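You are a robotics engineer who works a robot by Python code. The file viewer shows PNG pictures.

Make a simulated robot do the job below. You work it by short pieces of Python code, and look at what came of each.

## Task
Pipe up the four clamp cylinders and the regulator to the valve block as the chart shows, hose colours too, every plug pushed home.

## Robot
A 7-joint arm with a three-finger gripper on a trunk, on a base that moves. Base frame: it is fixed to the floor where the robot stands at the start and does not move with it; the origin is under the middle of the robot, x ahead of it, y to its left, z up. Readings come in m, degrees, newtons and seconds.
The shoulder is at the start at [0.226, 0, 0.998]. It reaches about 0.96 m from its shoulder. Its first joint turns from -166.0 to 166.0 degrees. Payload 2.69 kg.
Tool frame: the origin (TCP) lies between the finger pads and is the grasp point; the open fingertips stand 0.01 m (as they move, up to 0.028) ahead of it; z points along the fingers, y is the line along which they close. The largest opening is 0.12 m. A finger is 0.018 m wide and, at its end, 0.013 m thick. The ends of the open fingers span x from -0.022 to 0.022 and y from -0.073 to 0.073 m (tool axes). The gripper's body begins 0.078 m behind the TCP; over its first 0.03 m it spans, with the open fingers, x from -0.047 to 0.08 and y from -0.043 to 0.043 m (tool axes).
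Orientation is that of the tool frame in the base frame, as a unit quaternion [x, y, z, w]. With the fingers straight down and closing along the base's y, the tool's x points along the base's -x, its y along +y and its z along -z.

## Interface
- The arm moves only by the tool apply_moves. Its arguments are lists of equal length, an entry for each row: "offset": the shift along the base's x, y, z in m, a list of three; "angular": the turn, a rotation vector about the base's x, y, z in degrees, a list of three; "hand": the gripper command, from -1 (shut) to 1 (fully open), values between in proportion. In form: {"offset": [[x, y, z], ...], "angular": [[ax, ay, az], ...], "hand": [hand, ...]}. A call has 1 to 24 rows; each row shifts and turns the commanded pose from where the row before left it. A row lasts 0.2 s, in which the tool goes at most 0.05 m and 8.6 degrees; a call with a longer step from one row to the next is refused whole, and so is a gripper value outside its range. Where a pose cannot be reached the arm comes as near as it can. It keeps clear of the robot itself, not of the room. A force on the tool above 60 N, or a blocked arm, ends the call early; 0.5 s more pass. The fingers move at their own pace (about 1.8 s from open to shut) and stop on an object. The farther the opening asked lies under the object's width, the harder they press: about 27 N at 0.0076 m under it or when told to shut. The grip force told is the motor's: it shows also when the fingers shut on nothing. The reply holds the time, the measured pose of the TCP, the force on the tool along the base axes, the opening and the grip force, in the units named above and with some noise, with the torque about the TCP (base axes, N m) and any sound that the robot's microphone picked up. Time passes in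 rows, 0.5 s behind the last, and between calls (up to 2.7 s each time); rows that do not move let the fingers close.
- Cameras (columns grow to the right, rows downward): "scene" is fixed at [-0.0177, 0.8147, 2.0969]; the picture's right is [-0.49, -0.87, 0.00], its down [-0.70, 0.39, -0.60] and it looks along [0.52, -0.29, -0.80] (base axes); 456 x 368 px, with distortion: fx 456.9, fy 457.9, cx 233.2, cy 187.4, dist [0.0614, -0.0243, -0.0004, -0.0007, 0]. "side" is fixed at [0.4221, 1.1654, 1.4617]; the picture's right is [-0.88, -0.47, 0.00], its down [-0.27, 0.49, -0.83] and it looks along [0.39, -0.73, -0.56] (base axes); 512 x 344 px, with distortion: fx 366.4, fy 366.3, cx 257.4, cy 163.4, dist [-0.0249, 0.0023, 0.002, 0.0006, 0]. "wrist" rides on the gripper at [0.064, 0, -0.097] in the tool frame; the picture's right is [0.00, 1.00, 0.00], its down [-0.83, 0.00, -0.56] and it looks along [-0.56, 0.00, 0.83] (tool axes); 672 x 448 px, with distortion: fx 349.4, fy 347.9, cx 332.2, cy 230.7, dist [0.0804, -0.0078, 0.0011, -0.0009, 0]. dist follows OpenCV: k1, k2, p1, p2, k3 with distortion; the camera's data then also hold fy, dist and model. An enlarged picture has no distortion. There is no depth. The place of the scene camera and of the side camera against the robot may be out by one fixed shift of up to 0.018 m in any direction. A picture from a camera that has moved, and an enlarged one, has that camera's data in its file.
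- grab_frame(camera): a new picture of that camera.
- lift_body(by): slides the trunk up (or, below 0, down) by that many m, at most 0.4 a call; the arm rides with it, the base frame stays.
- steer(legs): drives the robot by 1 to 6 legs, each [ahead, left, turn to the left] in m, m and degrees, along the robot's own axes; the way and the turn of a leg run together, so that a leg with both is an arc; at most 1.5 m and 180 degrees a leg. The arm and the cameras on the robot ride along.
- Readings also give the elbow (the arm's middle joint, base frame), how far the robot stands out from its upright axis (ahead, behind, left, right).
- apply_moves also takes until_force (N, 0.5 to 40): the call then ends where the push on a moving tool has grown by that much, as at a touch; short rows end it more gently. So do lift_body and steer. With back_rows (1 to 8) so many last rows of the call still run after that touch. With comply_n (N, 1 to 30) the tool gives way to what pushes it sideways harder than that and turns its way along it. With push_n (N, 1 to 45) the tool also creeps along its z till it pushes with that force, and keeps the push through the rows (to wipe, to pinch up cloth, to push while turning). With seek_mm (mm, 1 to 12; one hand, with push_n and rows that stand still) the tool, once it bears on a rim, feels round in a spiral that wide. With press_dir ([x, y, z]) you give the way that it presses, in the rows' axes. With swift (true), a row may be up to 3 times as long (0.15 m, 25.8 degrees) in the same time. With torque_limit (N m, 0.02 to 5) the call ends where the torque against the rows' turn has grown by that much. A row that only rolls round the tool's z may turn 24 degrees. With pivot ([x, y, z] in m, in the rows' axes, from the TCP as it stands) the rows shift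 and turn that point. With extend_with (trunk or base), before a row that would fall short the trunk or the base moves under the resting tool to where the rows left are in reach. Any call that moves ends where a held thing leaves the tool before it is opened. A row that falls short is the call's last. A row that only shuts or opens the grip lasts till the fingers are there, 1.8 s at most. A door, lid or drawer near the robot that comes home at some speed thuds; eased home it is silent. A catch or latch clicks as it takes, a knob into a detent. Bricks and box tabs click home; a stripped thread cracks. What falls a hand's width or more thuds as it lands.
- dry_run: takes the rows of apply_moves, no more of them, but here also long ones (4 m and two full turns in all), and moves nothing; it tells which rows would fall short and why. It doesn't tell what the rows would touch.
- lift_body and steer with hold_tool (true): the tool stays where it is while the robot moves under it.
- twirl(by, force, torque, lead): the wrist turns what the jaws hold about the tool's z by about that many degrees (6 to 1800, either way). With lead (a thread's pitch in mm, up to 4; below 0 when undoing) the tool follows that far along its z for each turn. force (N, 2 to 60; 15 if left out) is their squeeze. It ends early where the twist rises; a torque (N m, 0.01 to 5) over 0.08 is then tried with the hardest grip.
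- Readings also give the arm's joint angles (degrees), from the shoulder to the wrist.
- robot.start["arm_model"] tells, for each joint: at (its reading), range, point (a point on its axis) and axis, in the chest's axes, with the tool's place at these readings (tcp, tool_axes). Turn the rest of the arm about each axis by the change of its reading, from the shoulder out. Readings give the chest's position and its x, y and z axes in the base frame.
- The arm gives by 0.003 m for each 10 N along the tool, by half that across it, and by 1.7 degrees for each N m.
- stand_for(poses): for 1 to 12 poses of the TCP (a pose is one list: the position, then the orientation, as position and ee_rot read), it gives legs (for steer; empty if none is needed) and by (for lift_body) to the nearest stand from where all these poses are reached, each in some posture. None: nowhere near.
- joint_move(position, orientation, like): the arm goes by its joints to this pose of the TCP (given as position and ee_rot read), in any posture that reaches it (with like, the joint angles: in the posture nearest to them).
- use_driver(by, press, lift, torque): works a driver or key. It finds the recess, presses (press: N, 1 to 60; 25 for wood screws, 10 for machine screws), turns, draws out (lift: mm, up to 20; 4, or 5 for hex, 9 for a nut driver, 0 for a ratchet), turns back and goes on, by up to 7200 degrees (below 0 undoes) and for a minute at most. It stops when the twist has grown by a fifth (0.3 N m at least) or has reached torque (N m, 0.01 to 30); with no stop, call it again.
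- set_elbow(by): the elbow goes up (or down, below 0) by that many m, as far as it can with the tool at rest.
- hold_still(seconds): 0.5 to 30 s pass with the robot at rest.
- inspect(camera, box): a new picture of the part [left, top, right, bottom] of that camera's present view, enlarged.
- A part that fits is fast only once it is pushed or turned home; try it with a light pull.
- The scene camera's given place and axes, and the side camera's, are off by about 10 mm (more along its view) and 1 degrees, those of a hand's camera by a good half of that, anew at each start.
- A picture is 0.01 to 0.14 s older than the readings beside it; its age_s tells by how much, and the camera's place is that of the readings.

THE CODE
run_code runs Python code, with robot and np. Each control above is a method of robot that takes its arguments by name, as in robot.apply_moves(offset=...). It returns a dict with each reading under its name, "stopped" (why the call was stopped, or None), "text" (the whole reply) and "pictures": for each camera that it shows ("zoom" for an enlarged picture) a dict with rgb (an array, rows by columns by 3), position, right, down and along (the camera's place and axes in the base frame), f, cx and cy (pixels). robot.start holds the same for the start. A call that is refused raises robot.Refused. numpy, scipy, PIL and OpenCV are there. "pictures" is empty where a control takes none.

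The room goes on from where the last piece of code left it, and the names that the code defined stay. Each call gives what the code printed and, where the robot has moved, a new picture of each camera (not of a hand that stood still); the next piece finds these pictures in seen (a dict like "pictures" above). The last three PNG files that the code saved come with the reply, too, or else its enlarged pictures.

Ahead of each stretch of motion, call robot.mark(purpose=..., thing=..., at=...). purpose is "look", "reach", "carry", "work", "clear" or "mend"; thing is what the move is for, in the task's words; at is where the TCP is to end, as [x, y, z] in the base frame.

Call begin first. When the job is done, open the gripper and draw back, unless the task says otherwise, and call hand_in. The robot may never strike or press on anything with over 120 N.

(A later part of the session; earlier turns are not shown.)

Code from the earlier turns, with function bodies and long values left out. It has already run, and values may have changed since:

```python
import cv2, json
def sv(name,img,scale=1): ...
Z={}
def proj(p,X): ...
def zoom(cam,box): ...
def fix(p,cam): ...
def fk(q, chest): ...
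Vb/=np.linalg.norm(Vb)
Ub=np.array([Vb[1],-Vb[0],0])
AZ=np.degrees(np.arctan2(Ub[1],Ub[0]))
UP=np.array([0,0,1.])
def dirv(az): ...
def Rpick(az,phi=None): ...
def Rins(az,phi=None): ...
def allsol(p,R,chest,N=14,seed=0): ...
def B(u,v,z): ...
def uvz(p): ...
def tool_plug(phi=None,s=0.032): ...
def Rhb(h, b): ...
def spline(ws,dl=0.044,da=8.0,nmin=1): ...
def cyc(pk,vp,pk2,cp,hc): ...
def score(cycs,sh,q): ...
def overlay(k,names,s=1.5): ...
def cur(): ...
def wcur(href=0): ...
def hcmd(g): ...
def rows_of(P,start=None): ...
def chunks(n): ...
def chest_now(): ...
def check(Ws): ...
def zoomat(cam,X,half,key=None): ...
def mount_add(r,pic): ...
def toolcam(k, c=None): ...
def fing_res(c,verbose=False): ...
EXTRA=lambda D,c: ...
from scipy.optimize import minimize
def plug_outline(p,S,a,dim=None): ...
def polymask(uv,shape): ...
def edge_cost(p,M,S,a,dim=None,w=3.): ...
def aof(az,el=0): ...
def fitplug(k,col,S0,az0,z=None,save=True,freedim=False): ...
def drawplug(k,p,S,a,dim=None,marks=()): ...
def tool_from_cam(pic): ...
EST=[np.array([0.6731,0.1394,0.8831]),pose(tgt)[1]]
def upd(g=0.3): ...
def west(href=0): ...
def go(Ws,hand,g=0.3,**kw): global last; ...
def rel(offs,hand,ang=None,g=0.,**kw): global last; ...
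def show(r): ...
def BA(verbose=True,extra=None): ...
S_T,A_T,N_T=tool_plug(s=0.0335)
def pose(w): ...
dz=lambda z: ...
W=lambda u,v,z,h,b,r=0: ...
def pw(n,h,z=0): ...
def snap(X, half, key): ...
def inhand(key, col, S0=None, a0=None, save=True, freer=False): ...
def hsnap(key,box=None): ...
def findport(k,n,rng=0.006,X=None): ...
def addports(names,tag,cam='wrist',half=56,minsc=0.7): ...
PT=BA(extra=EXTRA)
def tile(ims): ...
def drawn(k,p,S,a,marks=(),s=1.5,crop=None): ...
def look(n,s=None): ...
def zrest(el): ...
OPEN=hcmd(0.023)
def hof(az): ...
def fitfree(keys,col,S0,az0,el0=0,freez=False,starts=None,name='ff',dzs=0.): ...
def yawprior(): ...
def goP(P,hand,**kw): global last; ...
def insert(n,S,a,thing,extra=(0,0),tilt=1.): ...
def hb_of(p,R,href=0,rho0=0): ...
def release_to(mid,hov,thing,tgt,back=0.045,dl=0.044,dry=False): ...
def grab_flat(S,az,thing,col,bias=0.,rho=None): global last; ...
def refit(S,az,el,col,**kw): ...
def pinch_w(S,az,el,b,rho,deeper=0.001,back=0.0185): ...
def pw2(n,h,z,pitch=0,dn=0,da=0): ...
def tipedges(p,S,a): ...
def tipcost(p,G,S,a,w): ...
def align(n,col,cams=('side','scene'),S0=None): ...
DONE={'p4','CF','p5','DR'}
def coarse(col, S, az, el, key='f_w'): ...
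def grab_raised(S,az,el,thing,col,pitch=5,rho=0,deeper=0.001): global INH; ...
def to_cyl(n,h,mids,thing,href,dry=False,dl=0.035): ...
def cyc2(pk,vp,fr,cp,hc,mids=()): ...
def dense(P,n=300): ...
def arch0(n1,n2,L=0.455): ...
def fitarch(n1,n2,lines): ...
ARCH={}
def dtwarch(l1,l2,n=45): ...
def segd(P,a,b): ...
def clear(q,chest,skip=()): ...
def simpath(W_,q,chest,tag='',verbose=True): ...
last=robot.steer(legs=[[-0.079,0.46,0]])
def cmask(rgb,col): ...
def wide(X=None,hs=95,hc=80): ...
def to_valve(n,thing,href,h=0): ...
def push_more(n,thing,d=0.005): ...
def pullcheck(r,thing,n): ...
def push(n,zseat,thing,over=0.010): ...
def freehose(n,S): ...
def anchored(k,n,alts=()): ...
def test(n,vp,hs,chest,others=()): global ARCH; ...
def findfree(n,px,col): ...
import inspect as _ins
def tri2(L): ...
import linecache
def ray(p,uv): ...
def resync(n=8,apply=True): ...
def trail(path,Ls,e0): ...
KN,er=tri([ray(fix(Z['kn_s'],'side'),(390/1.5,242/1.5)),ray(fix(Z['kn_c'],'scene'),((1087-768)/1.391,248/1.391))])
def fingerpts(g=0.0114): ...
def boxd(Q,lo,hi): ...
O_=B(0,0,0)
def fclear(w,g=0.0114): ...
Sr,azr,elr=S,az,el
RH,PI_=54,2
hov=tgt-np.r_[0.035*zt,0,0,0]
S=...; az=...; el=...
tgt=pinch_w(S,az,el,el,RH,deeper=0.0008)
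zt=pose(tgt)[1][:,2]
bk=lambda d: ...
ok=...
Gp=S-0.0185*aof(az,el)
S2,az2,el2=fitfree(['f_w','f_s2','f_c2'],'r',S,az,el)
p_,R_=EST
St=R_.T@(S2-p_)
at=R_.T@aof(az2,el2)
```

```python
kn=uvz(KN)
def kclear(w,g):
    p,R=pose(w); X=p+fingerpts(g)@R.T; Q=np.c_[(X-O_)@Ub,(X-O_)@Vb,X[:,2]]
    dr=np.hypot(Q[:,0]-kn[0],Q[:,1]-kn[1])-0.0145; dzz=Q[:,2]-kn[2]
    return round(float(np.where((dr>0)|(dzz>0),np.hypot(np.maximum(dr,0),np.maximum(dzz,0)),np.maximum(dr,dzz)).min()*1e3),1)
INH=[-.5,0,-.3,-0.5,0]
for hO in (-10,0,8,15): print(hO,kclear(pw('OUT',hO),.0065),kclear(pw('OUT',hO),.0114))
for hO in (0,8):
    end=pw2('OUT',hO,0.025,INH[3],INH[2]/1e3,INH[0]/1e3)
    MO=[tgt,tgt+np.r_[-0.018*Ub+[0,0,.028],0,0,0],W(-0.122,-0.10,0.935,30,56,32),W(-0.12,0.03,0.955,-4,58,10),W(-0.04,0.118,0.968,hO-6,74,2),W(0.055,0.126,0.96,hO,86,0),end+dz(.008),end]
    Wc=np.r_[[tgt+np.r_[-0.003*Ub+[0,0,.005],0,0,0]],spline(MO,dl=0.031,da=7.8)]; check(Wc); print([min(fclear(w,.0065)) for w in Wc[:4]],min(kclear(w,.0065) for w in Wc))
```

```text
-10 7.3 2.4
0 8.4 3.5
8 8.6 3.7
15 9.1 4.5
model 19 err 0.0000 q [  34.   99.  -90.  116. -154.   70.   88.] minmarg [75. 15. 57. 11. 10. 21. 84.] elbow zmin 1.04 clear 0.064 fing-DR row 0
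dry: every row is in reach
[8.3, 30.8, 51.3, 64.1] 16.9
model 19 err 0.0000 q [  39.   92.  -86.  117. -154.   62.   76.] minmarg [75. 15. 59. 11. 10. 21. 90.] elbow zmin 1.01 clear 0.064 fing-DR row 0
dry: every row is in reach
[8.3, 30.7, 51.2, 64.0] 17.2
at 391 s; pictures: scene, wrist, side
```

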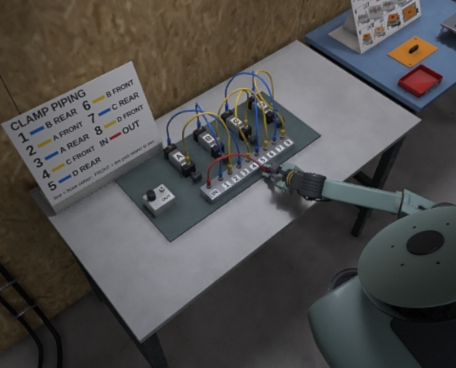

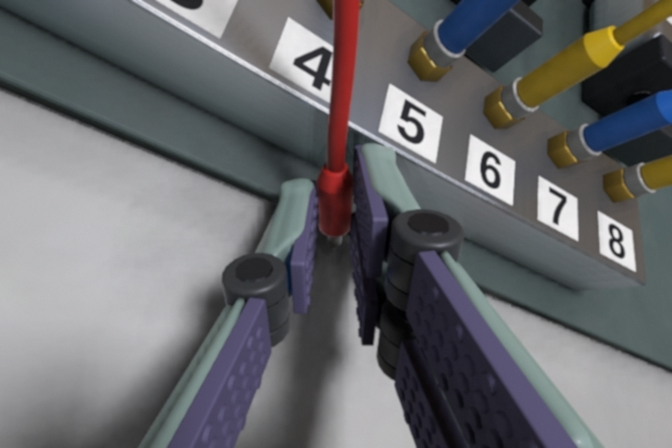

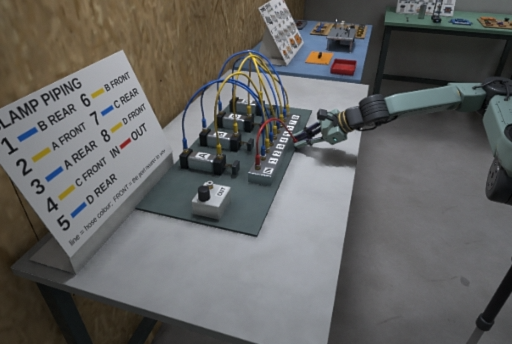

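```python
hO=0; end=pw2('OUT',hO,0.025,INH[3],INH[2]/1e3,INH[0]/1e3)
MO=[tgt,tgt+np.r_[-0.018*Ub+[0,0,.028],0,0,0],W(-0.128,-0.10,0.932,30,56,32),W(-0.132,0.035,0.952,-6,58,10),W(-0.045,0.122,0.966,hO-8,74,2),W(0.055,0.126,0.96,hO,86,0),end+dz(.008),end]
Wc=np.r_[[tgt+np.r_[-0.003*Ub+[0,0,.005],0,0,0]],spline(MO,dl=0.031,da=7.8)]; check(Wc)
robot.mark(purpose='carry',thing='red hose plug to regulator OUT',at=pose(end-dz(.025))[0].round(3).tolist())
if go(Wc,-1):
    wide(B(.06,0.02,0.98)); Sg,ag=align('OUT','r',S0=INH)
```

```text
model 19 err 0.0000 q [  34.   99.  -90.  116. -154.   70.   88.] minmarg [75. 14. 57. 10. 10. 19. 81.] elbow zmin 1.04 clear 0.064 fing-DR row 0
dry: every row is in reach
{'stopped': None, 'time': 395.2, 'position': [0.8425, 0.5648, 0.9588], 'contact_force': [0.3, 0.5, -1.2], 'ft_torque': [0.01, 0.0, -0.06], 'finger_gap': 0.0126, 'gripper_force': 26.7, 'joint angles': [34.4, 101.9, -92.2, 116.6, -153.1, 68.7, 90.8], 'elbow': [0.5316, 0.1724, 1.0708]}
  meas-cmd mm [0.2 0.6 0.2] deg [ 0.15 -0.02  0.17]
  anchor al_wrist OUT shift mm [-1.3 -0.5 -1. ] sc 1.19
  anchor al_side OUT shift mm [ 0.1 -0.   0.1] sc 1.15
  no anchor in al_scene
in hand along,y,n mm / pitch,yaw [-0.44 -0.09 -0.05  2.04 -0.17] scores [0.36, 0.14, 0.25]
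tip - hole: n -0.5 y 0.0 z 11.0 mm; lean n 2.5 y 0.1 deg
at 399 s; pictures: scene, wrist, side, ar_s.png, ar_c.png, al.png
```

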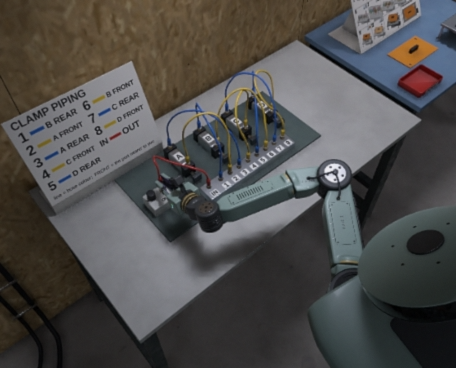

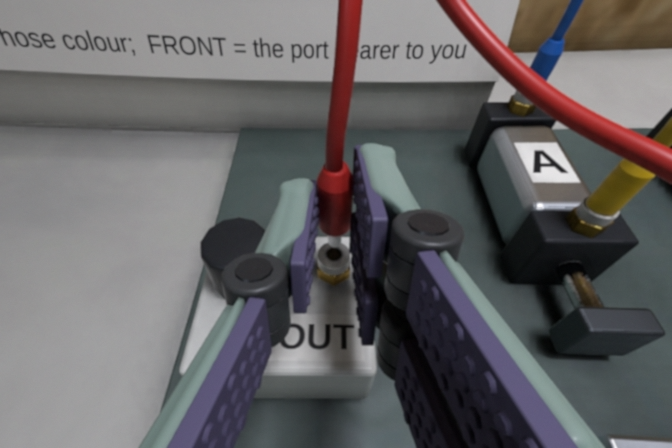

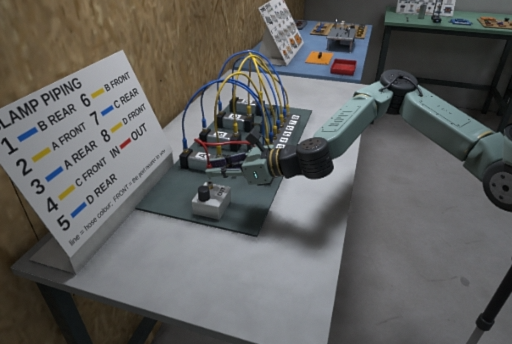

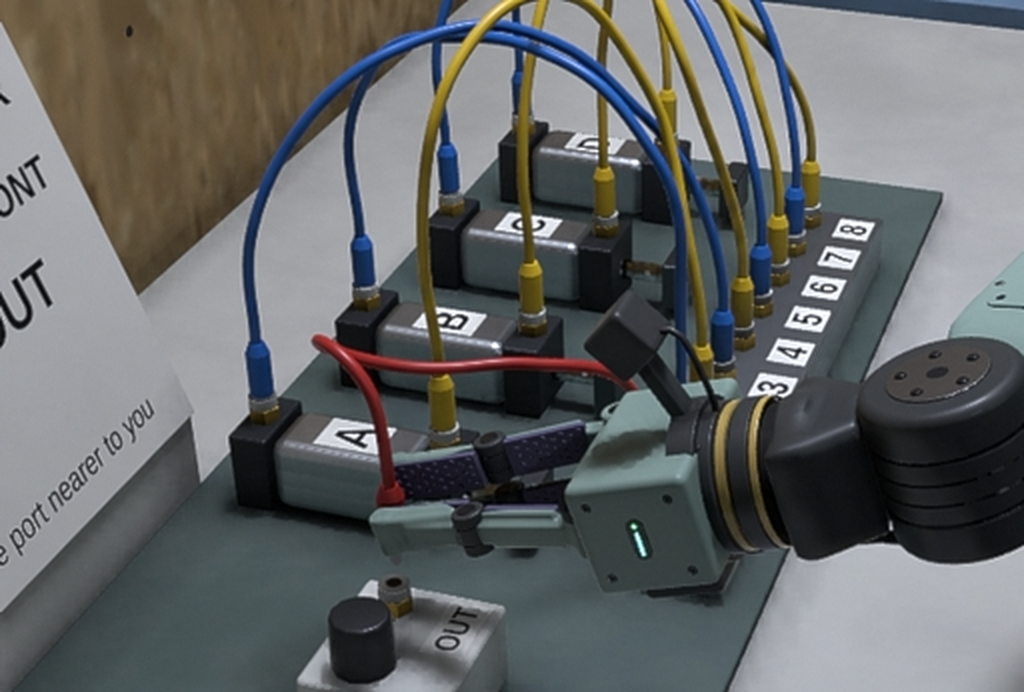

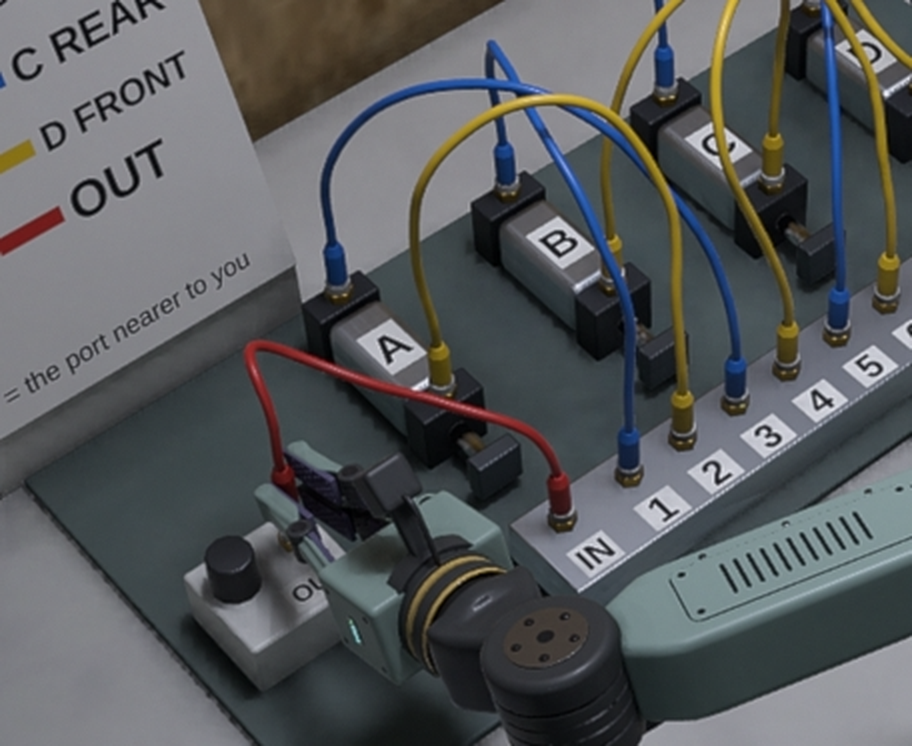

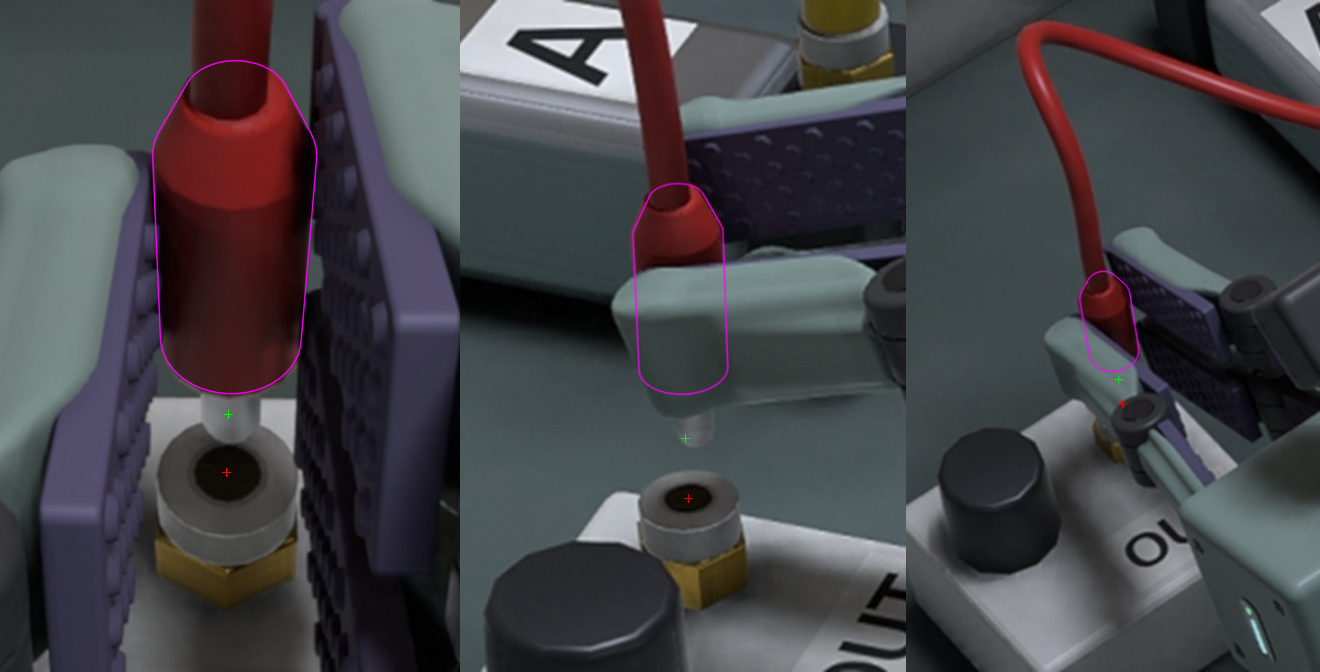

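```python
Sg,ag=align('OUT','r',S0=[-.5,0,-1.,6.5,0])
```

```text
anchor al_wrist OUT shift mm [-1.4 -0.5 -1. ] sc 1.17
  anchor al_side OUT shift mm [ 0.1 -0.   0.1] sc 1.16
  no anchor in al_scene
in hand along,y,n mm / pitch,yaw [-0.44 -0.1  -0.05  2.09 -0.15] scores [0.36, 0.14, 0.25]
tip - hole: n -0.5 y 0.0 z 11.0 mm; lean n 2.6 y 0.1 deg
at 399 s; pictures: al.png
```

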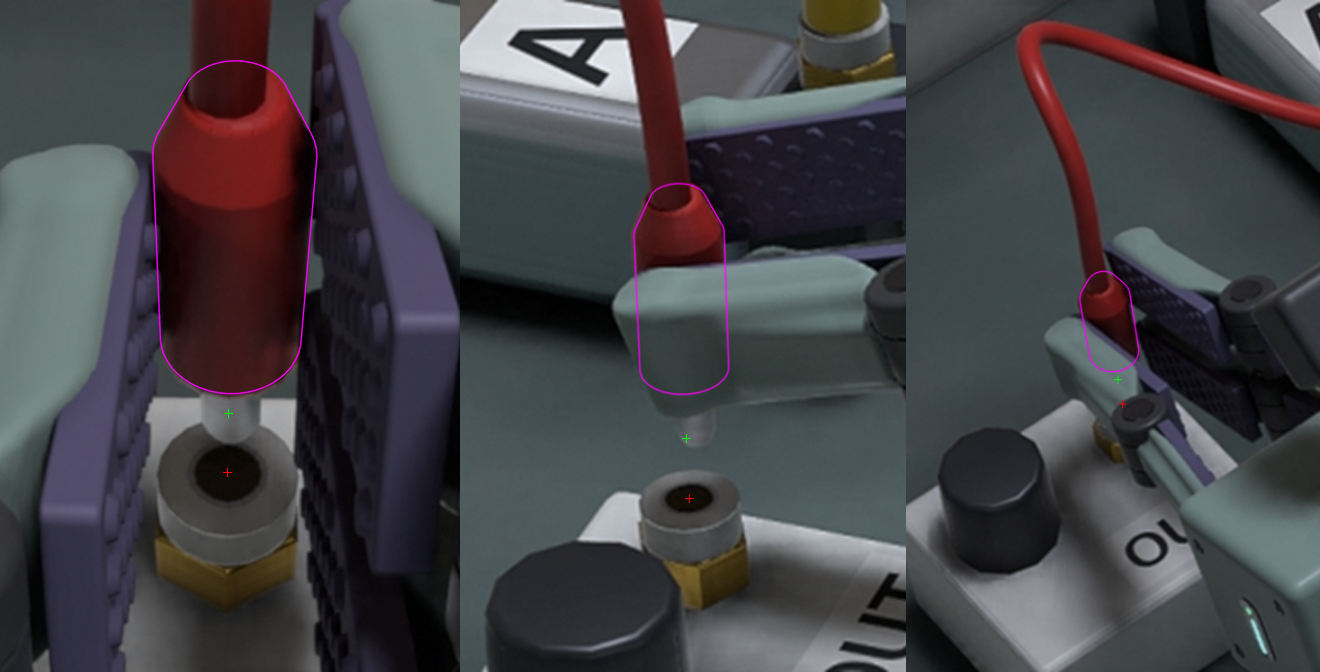

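```python
ok=insert('OUT',Sg,ag,'red hose plug',extra=(1.2,-0.25),tilt=0.); print(ok)
```

```text
{'stopped': None, 'time': 401.0, 'position': [0.8429, 0.5652, 0.9416], 'contact_force': [1.0, 0.0, 3.4], 'ft_torque': [0.01, -0.13, -0.03], 'finger_gap': 0.0126, 'gripper_force': 26.4, 'joint angles': [34.0, 100.9, -94.2, 116.6, -155.7, 68.7, 92.4], 'elbow': [0.5339, 0.1757, 1.063]}
  to go mm 6.9
{'stopped': None, 'time': 402.9, 'position': [0.8425, 0.5644, 0.9339], 'contact_force': [-0.4, 0.6, 16.7], 'ft_torque': [0.05, -0.39, -0.03], 'finger_gap': 0.0126, 'gripper_force': 26.6, 'joint angles': [33.9, 99.5, -95.2, 116.9, -158.5, 69.1, 93.2], 'elbow': [0.5394, 0.1757, 1.0564]}
  >> heard: snap
  meas-cmd mm [-1.5 -0.6  9.2]
  to go mm -0.8 SNAP
{'stopped': None, 'time': 404.0, 'position': [0.8442, 0.5642, 0.9358], 'contact_force': [-1.5, -0.7, -7.3], 'ft_torque': [-0.05, 0.15, -0.05], 'finger_gap': 0.0126, 'gripper_force': 26.8, 'joint angles': [34.0, 100.2, -94.2, 116.5, -155.3, 68.9, 91.8], 'elbow': [0.5348, 0.1741, 1.0609]}
  >> mean force: [-0.58, -1.06, -5.6]
  meas-cmd mm [ 0.2 -0.8 -1.8]
True
at 404 s; pictures: scene, wrist, side, look.png
```

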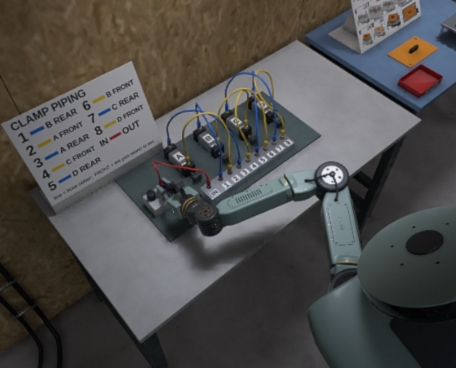

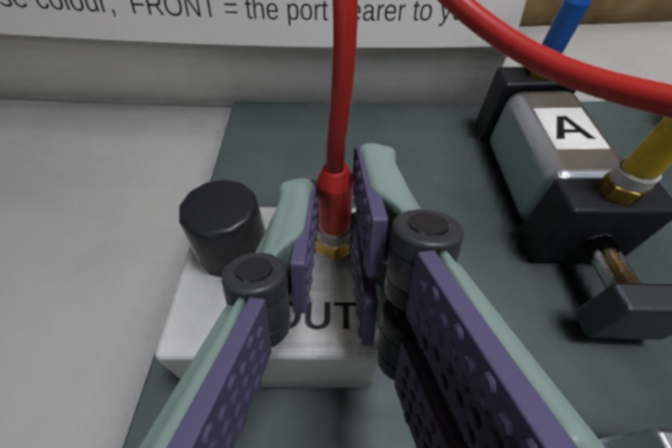

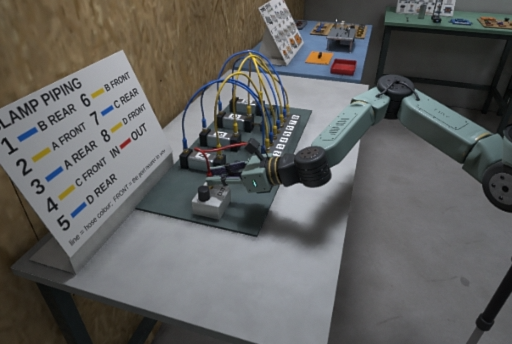

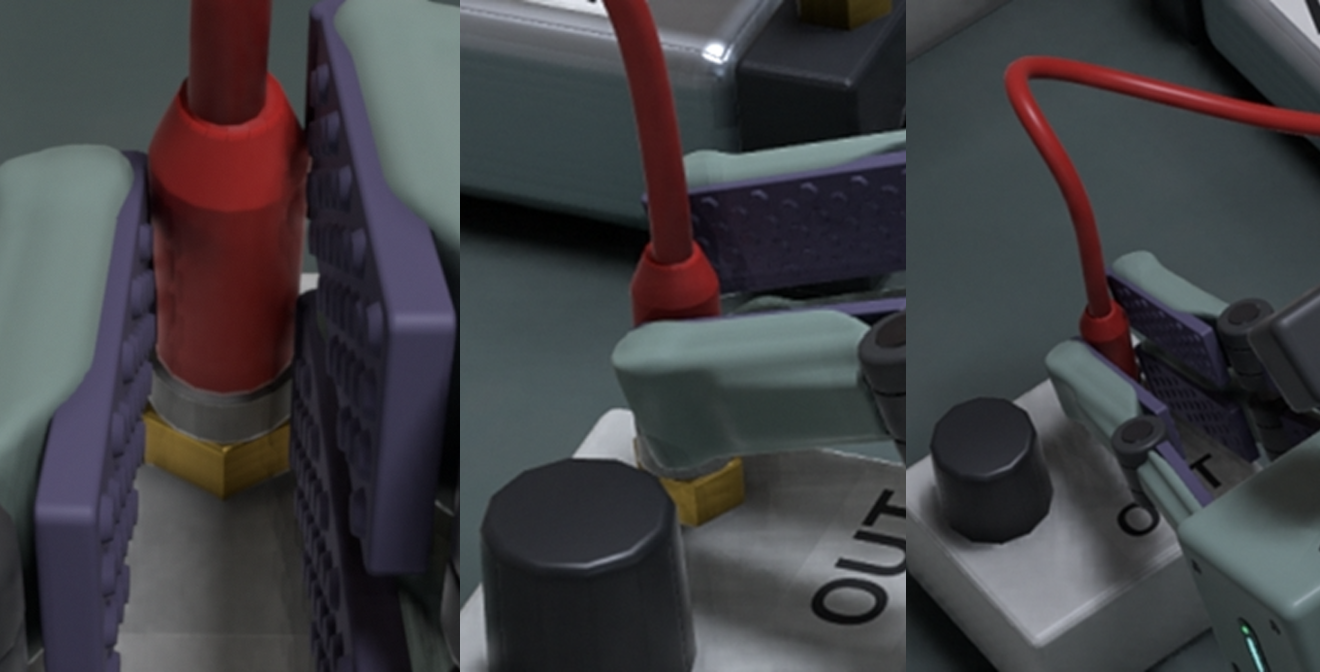

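```python
DONE.add('OUT')
w0=west(0); print(w0,uvz(w0[:3]),kclear(w0-dz(.002),.0095))
d=dirv(AZ); w1=w0+np.r_[-0.012*d+[0,0,-0.001],0,0,0]; w2=w1+np.r_[-0.038*d+[0,0,0.014],0,0,0]
for fin in (W(-0.13,0.16,1.0,-15,62),W(-0.15,0.18,1.02,-22,55)):
    Wf=spline([w1,w2,fin],dl=0.04,da=7.5); check(Wf)
    q=simpath(Wf,np.array(last['joint angles']),chest_now(),verbose=False); pts=fk(q,chest_now())[3]
    print(proj(fix(seen['scene'],'scene'),np.r_[pts[[1,3,5]] if hasattr(pts,'shape') else [pts[1],pts[3],pts[5]],[pose(fin)[0]]]).round(0))
```

```text
[8.69853070e-01 5.69973558e-01 9.16076669e-01 5.13679389e-02
 9.05131160e+01 1.16423543e-07] [0.0852 0.128  0.9161] 5.1
model 7 err 0.0000 q [  29.  114.  -66.  124. -100.  104.   99.] minmarg [126.  10.  55.  14.  10.  11.  73.] elbow zmin 1.07 clear 0.125 fing-AF row 0
dry: every row is in reach
[[349. 312.]
 [328. 170.]
 [216. 230.]
 [193. 218.]]
model 8 err 0.0000 q [ 23. 118. -66. 116. -89. 108. 104.] minmarg [126.   6.  55.  14.  10.   7.  68.] elbow zmin 1.07 clear 0.127 fing-AF row 0
dry: every row is in reach
[[349. 312.]
 [319. 169.]
 [202. 225.]
 [191. 222.]]
at 404 s; pictures: scene, wrist, side
```

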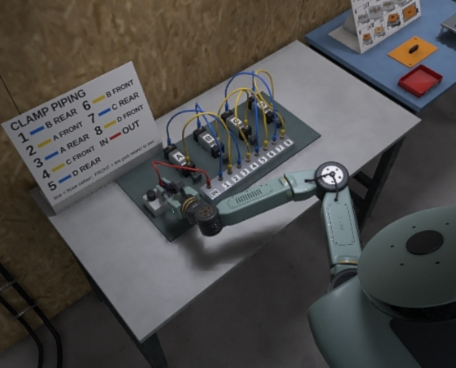

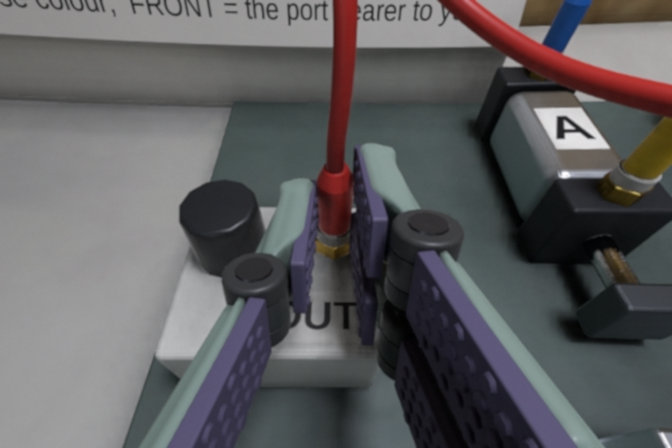

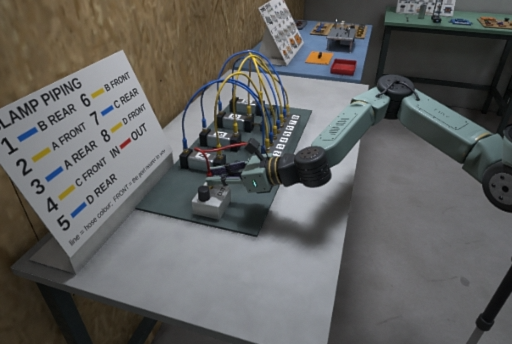

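```python
fin=W(-0.14,0.16,0.995,-17,62); Wf=spline([w1,w2,fin],dl=0.04,da=7.5)
robot.mark(purpose='clear',thing='seated red plug: let go and draw back',at=pose(fin)[0].round(3).tolist())
g19=hcmd(.019)
r=rel([[0,0,-.002],[0,0,0],-0.012*d+[0,0,.001]],g19)
if not r['stopped'] and r['finger_gap']>0.016:
    H=[g19 if uvz(w[:3])[0]>0.0 else 1. for w in Wf]; print(H)
    go(list(Wf)+[fin]*3,H+[1.]*3)
    wide(B(.08,-.13,0.99),120,105)
```

```text
{'stopped': None, 'time': 405.1, 'position': [0.831, 0.563, 0.9358], 'contact_force': [0.0, -0.9, -0.5], 'ft_torque': [-0.01, 0.0, 0.02], 'finger_gap': 0.0187, 'gripper_force': 0.1, 'joint angles': [34.8, 100.8, -94.5, 119.0, -156.3, 70.1, 93.5], 'elbow': [0.5317, 0.1691, 1.0613]}
  meas-cmd mm [-1.2  0.3 -0.8]
[-0.6833333333333333, -0.6833333333333333, 1.0, 1.0, 1.0, 1.0, 1.0]
{'stopped': None, 'time': 407.2, 'position': [0.6291, 0.5617, 1.0264], 'contact_force': [-0.2, 0.6, 0.0], 'ft_torque': [0.01, 0.02, -0.01], 'finger_gap': 0.1195, 'gripper_force': 0.1, 'joint angles': [26.9, 112.1, -65.8, 125.3, -100.2, 107.7, 101.8], 'elbow': [0.5293, 0.2227, 1.1474]}
  >> mean force: [-0.38, -0.25, -0.03]
  meas-cmd mm [-0.8  1.2 -0.1] deg [ 0.22 -0.12 -0.01]
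at 407 s; pictures: scene, wrist, side, ar_s.png, ar_c.png
```

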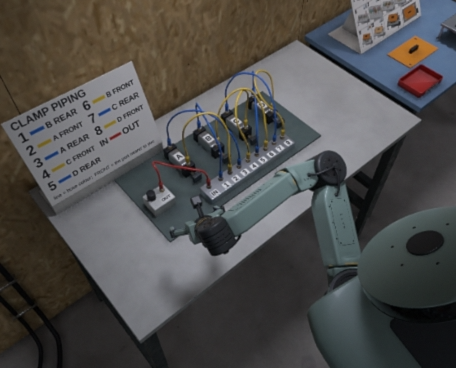

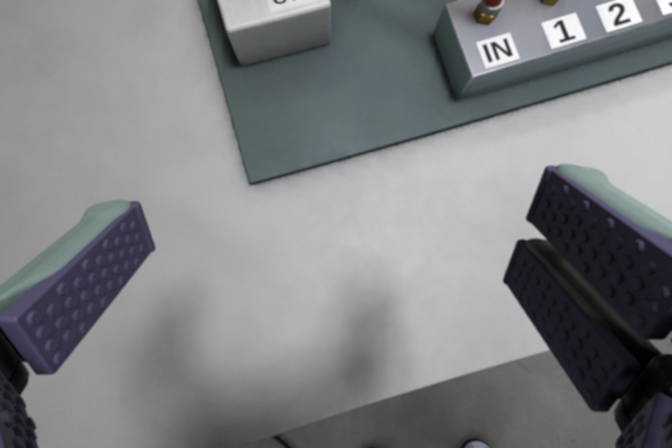

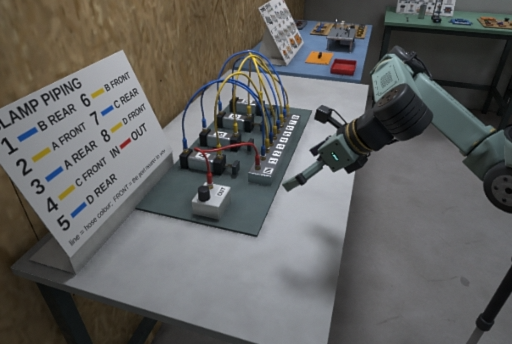

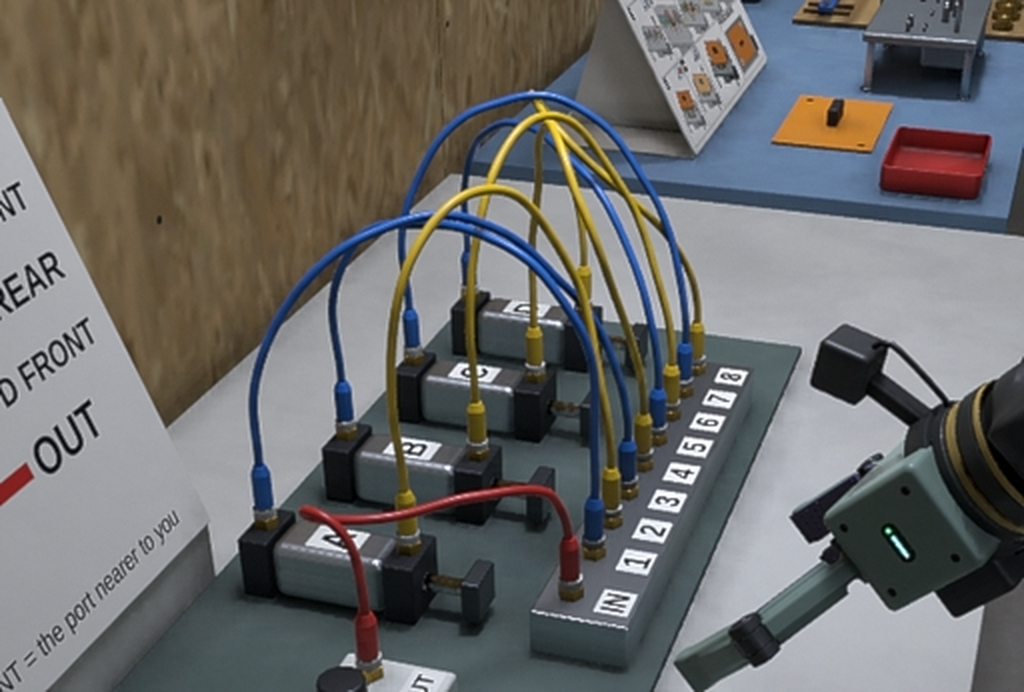

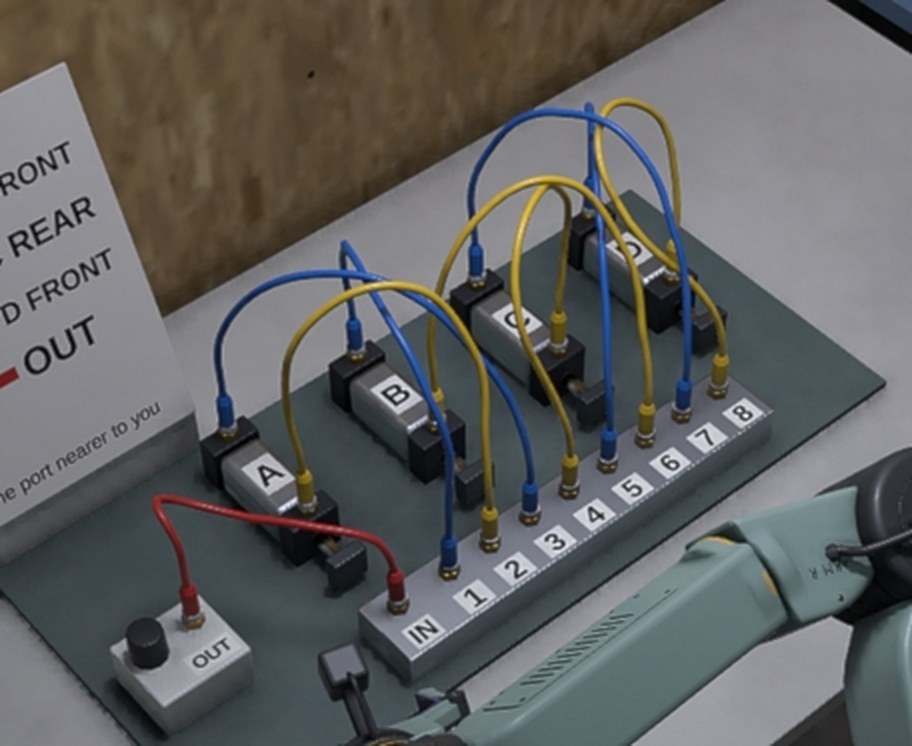

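```python
names=['IN']+['p%d'%i for i in range(1,9)]+['OUT','AF','AR','BF','BR','CF','CR','DF','DR']
for cam in ('scene','side'):
    T=[]
    for n in names:
        zoomat(cam,PT[n]+[0,0,.01],26,'v_'+cam); p=fix(Z['v_'+cam],cam)
        im=np.ascontiguousarray(Z['v_'+cam]['rgb']).copy(); c=proj(p,PT[n]+[0,0,.01])[0]; s=p['f']/np.linalg.norm(PT[n]-p['position'])/1e3
        k=5.6/s; M=np.array([[k,0,75-k*c[0]],[0,k,150-k*c[1]]]); t=cv2.warpAffine(im,M,(150,300),flags=cv2.INTER_CUBIC)
        for zz in (0,0.032):
            q_=M@np.r_[proj(p,PT[n]+[0,0,zz])[0],1]; cv2.drawMarker(t,(int(round(q_[0])),int(round(q_[1]))),(255,0,255),cv2.MARKER_CROSS,7,1)
        cv2.putText(t,n,(4,290),cv2.FONT_HERSHEY_SIMPLEX,0.6,(255,255,255),2); T.append(t)
    sv('v_'+cam+'.png',np.vstack([np.hstack(T[:9]),np.hstack(T[9:])]),1)
sv('chart.png',zoom('scene',[0,55,175,215])['rgb'],2)
```

```text
at 407 s; pictures: v_scene.png, v_side.png, chart.png
```

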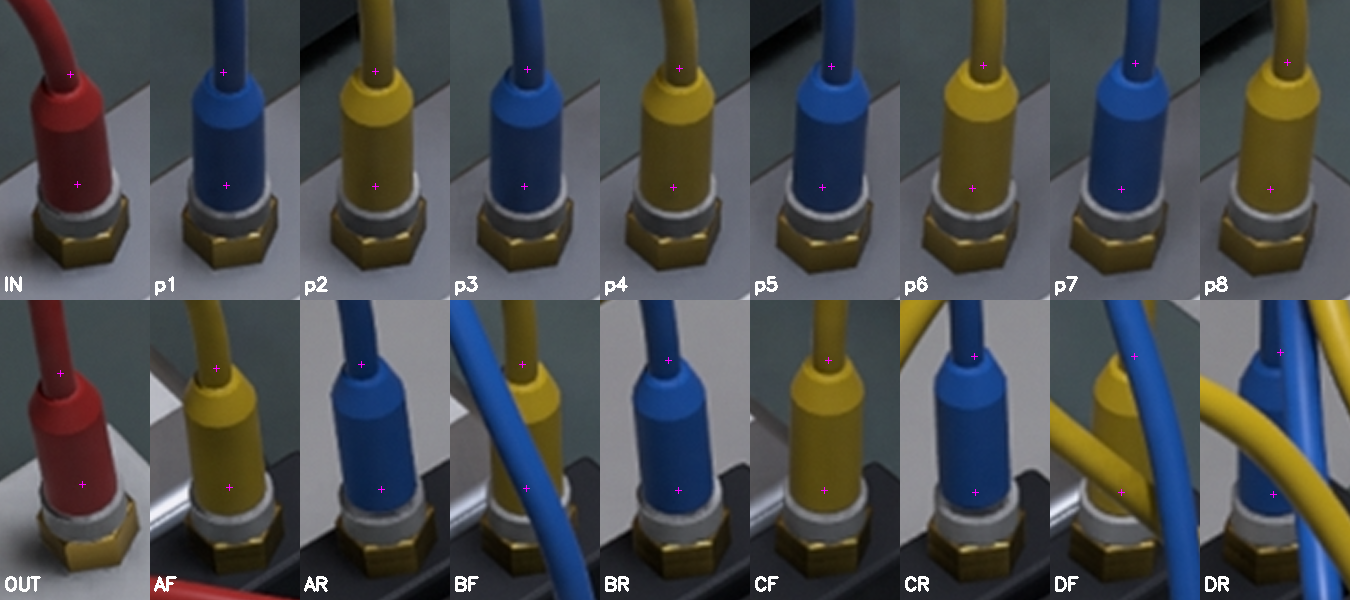

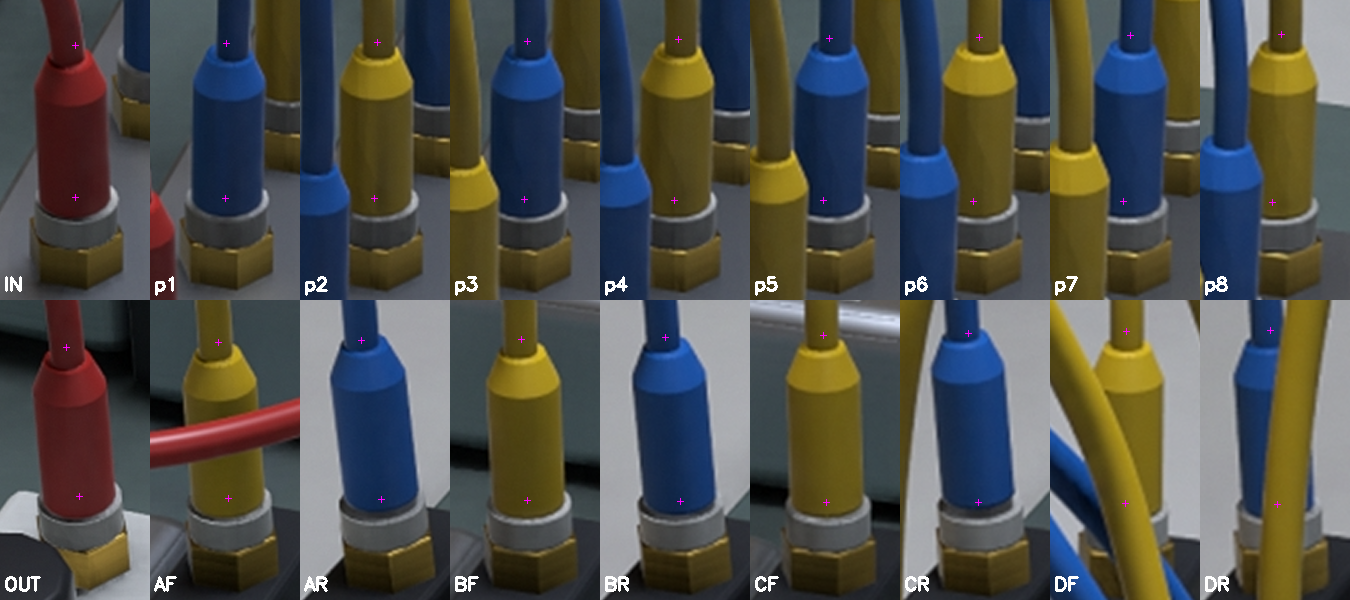

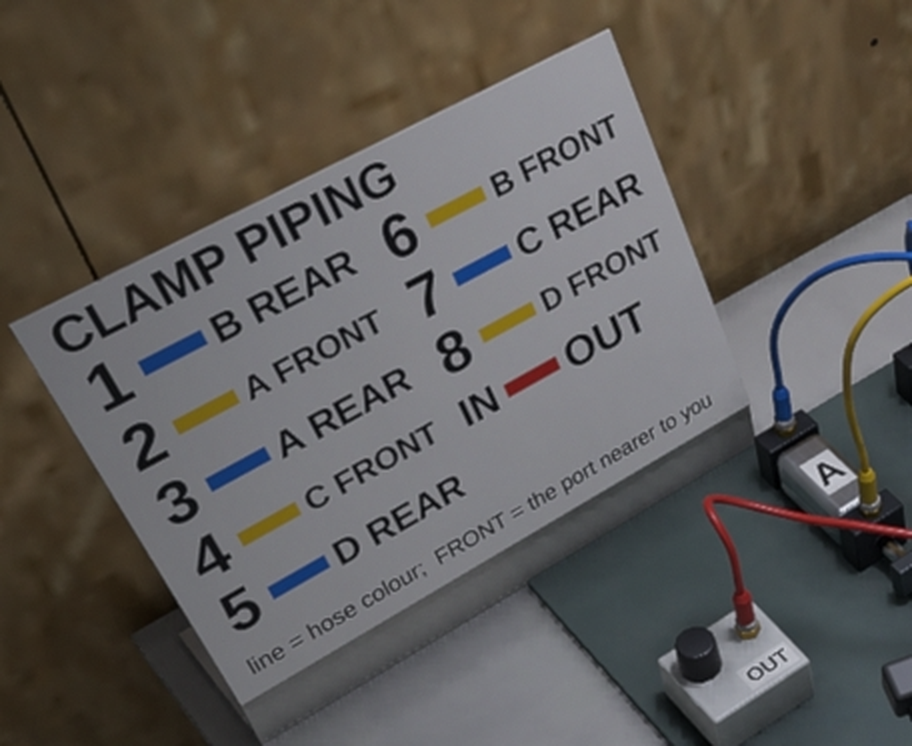

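```python
cols={'IN':'r','OUT':'r'}
for n in names:
    if n not in cols: cols[n]='b' if n in('p1','p3','p5','p7') or n.endswith('R') else 'y'
T=[]
for n in ('AR','BR','CR','DR','CF','OUT'):
    ims=[]
    for rep in range(4):
        zoomat('side',PT[n]+[0,0,.006],14,'v_s'); ims.append(Z['v_s']['rgb'].astype(np.float32))
    p=fix(Z['v_s'],'side'); im=np.mean(ims,0); c=proj(p,PT[n]+[0,0,.008])[0]; s=p['f']/np.linalg.norm(PT[n]-p['position'])/1e3
    k=10/s; M=np.array([[k,0,110-k*c[0]],[0,k,250-k*c[1]]]); t=cv2.warpAffine(im,M,(220,460),flags=cv2.INTER_CUBIC); t=np.clip(t*1.35,0,255).astype(np.uint8)
    cv2.putText(t,n,(4,450),cv2.FONT_HERSHEY_SIMPLEX,0.7,(255,255,255),2); T.append(t)
sv('g.png',np.hstack(T),1)
for n in names:
    V=[]
    for cam in ('side','scene'):
        zoomat(cam,PT[n]+[0,0,.01],26,'v_'+cam); p=fix(Z['v_'+cam],cam); s=p['f']/np.linalg.norm(PT[n]-p['position'])/1e3
        V.append((p,cv2.GaussianBlur(cmask(Z['v_'+cam]['rgb'],cols[n]),(0,0),max(.25*s,.5)),s))
    def un(x):
        a=-UP+np.radians(x[3])*Ub+np.radians(x[4])*Vb; return PT[n]+(x[0]*Ub+x[1]*Vb+x[2]*UP)/1e3,a/np.linalg.norm(a)
    f=lambda x: sum(edge_cost(p,m,*un(x),None,max(.45*s,1.)) for p,m,s in V)+0.01*(x[0]**2+x[1]**2)
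    x=np.zeros(5)
    for st in (1.,.5): x=minimize(f,x,method='Nelder-Mead',options=dict(initial_simplex=np.r_[[x],x+np.diag([.5,.5,1,2,2])*st],xatol=.03,fatol=2e-4)).x
    print(n,'du,dv,dz mm / tilt',x.round(1),'score %.2f'%-f(x))
```

```text
IN du,dv,dz mm / tilt [ 0.6 -0.3 -0.1  0.1 -2.8] score 0.90
p1 du,dv,dz mm / tilt [-0.2 -0.4  0.1 -0.1  1.1] score 0.93
p2 du,dv,dz mm / tilt [ 0.4 -0.9 -0.1  0.7 -1.1] score 0.85
p3 du,dv,dz mm / tilt [ 0.  -0.1  0.1 -0.1  0. ] score 0.88
p4 du,dv,dz mm / tilt [ 0.6 -0.9  0.   1.6 -1.7] score 0.80
p5 du,dv,dz mm / tilt [-0.4 -0.7  0.5  0.4 -1.5] score 0.80
p6 du,dv,dz mm / tilt [ 0.2 -1.   0.2  1.  -2.2] score 0.72
p7 du,dv,dz mm / tilt [-0.2 -0.4  0.9  0.5 -2.4] score 0.73
p8 du,dv,dz mm / tilt [ 0.2 -1.1  0.1  1.1 -3.1] score 0.71
OUT du,dv,dz mm / tilt [-0.   0.5  0.4  1.3 -0.1] score 0.94
AF du,dv,dz mm / tilt [ 0.2 -0.3 -0.2  0.1 -0.2] score 0.92
AR du,dv,dz mm / tilt [-0.3  0.2  1.2  0.6  0.6] score 1.05
BF du,dv,dz mm / tilt [-0.1 -0.4  0.1  0.5 -1.5] score 0.80
BR du,dv,dz mm / tilt [-0.1  0.1  0.8  1.2 -1.9] score 1.01
CF du,dv,dz mm / tilt [ 0.2 -0.6  0.2 -0.3 -0.9] score 0.97
CR du,dv,dz mm / tilt [-0.2  0.2  2.  -0.5 -1.7] score 0.97
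DF du,dv,dz mm / tilt [ 0.4 -1.  -0.2  1.2 -2.9] score 0.51
DR du,dv,dz mm / tilt [-0.3 -0.1 -0.2 -3.4  7. ] score 0.44
at 407 s; pictures: g.png
```

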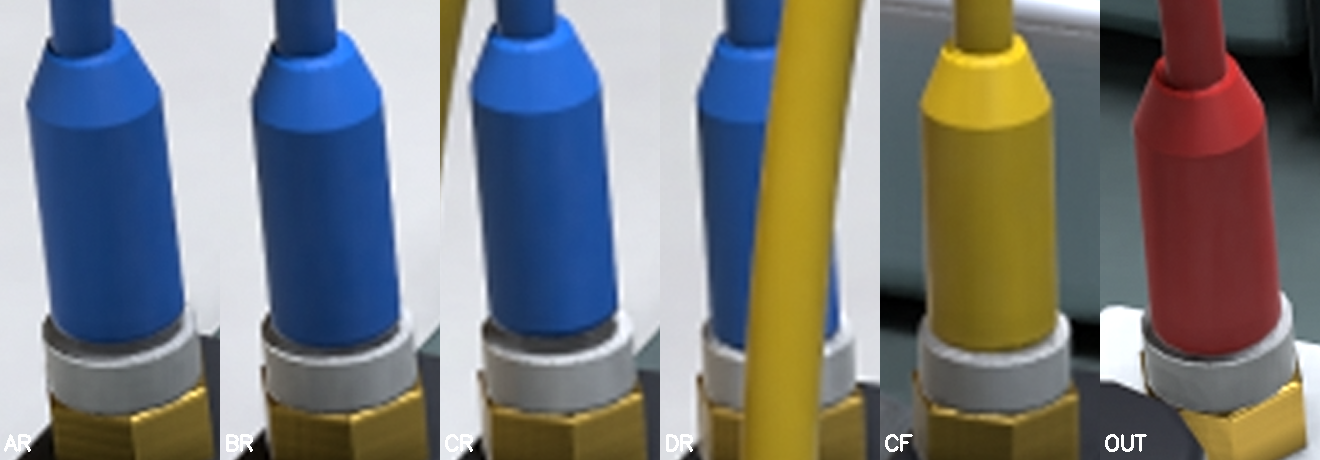

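```python
import os,glob,time
print(os.getcwd()); fs=sorted(glob.glob('*.png'),key=os.path.getmtime); now=time.time()
print([(f,int(now-os.path.getmtime(f))) for f in fs][-40:])
print(list(Z.keys()))
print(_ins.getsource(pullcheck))
ks=sorted([k for k in linecache.cache if k.startswith('code')],key=lambda k:int(k[4:]))
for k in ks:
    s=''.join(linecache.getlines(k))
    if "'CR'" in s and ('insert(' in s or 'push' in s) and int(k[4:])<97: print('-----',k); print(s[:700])
```

```text
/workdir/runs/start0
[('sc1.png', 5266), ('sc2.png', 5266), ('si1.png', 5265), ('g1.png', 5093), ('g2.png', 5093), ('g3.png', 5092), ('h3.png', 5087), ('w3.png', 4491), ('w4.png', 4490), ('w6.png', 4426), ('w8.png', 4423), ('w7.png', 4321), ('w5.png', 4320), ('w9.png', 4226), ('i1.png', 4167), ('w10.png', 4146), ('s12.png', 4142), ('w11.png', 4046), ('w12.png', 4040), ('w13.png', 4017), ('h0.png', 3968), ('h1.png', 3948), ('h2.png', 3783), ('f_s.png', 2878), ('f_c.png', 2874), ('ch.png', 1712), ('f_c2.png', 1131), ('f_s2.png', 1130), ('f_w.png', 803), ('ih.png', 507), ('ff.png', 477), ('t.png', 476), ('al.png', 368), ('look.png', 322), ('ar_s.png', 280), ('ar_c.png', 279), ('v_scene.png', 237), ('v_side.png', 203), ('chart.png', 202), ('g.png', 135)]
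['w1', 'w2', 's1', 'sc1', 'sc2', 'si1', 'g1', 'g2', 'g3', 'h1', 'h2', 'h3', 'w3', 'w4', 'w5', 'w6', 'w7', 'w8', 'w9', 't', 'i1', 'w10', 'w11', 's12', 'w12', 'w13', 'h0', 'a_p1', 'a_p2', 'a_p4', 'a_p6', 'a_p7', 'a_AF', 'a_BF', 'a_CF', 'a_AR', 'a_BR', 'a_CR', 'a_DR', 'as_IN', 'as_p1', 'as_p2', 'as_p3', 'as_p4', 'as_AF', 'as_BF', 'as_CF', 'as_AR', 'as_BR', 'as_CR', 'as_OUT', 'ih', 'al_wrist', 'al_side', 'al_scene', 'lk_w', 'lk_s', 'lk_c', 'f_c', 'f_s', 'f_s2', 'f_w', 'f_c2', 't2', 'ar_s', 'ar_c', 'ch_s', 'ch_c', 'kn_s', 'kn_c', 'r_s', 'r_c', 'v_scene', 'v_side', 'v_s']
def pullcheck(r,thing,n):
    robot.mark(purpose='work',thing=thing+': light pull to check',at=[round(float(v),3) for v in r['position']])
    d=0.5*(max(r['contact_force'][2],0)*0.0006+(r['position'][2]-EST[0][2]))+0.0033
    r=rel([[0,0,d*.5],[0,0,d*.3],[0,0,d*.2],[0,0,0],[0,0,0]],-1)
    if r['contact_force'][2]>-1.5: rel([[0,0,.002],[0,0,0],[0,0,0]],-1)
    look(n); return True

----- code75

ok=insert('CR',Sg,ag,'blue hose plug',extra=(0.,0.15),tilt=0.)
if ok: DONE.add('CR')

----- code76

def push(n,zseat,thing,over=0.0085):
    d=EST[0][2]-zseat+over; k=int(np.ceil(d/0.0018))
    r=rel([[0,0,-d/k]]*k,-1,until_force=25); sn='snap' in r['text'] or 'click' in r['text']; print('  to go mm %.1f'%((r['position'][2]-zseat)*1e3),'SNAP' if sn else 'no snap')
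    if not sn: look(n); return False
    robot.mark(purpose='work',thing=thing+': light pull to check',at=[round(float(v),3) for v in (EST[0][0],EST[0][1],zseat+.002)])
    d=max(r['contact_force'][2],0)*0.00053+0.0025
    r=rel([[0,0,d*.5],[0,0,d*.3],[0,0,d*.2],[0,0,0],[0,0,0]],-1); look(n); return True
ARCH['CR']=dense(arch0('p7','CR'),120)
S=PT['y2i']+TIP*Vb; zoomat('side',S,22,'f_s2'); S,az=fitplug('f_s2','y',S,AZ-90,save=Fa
at 407 s; pictures: none, as the robot has not moved
```

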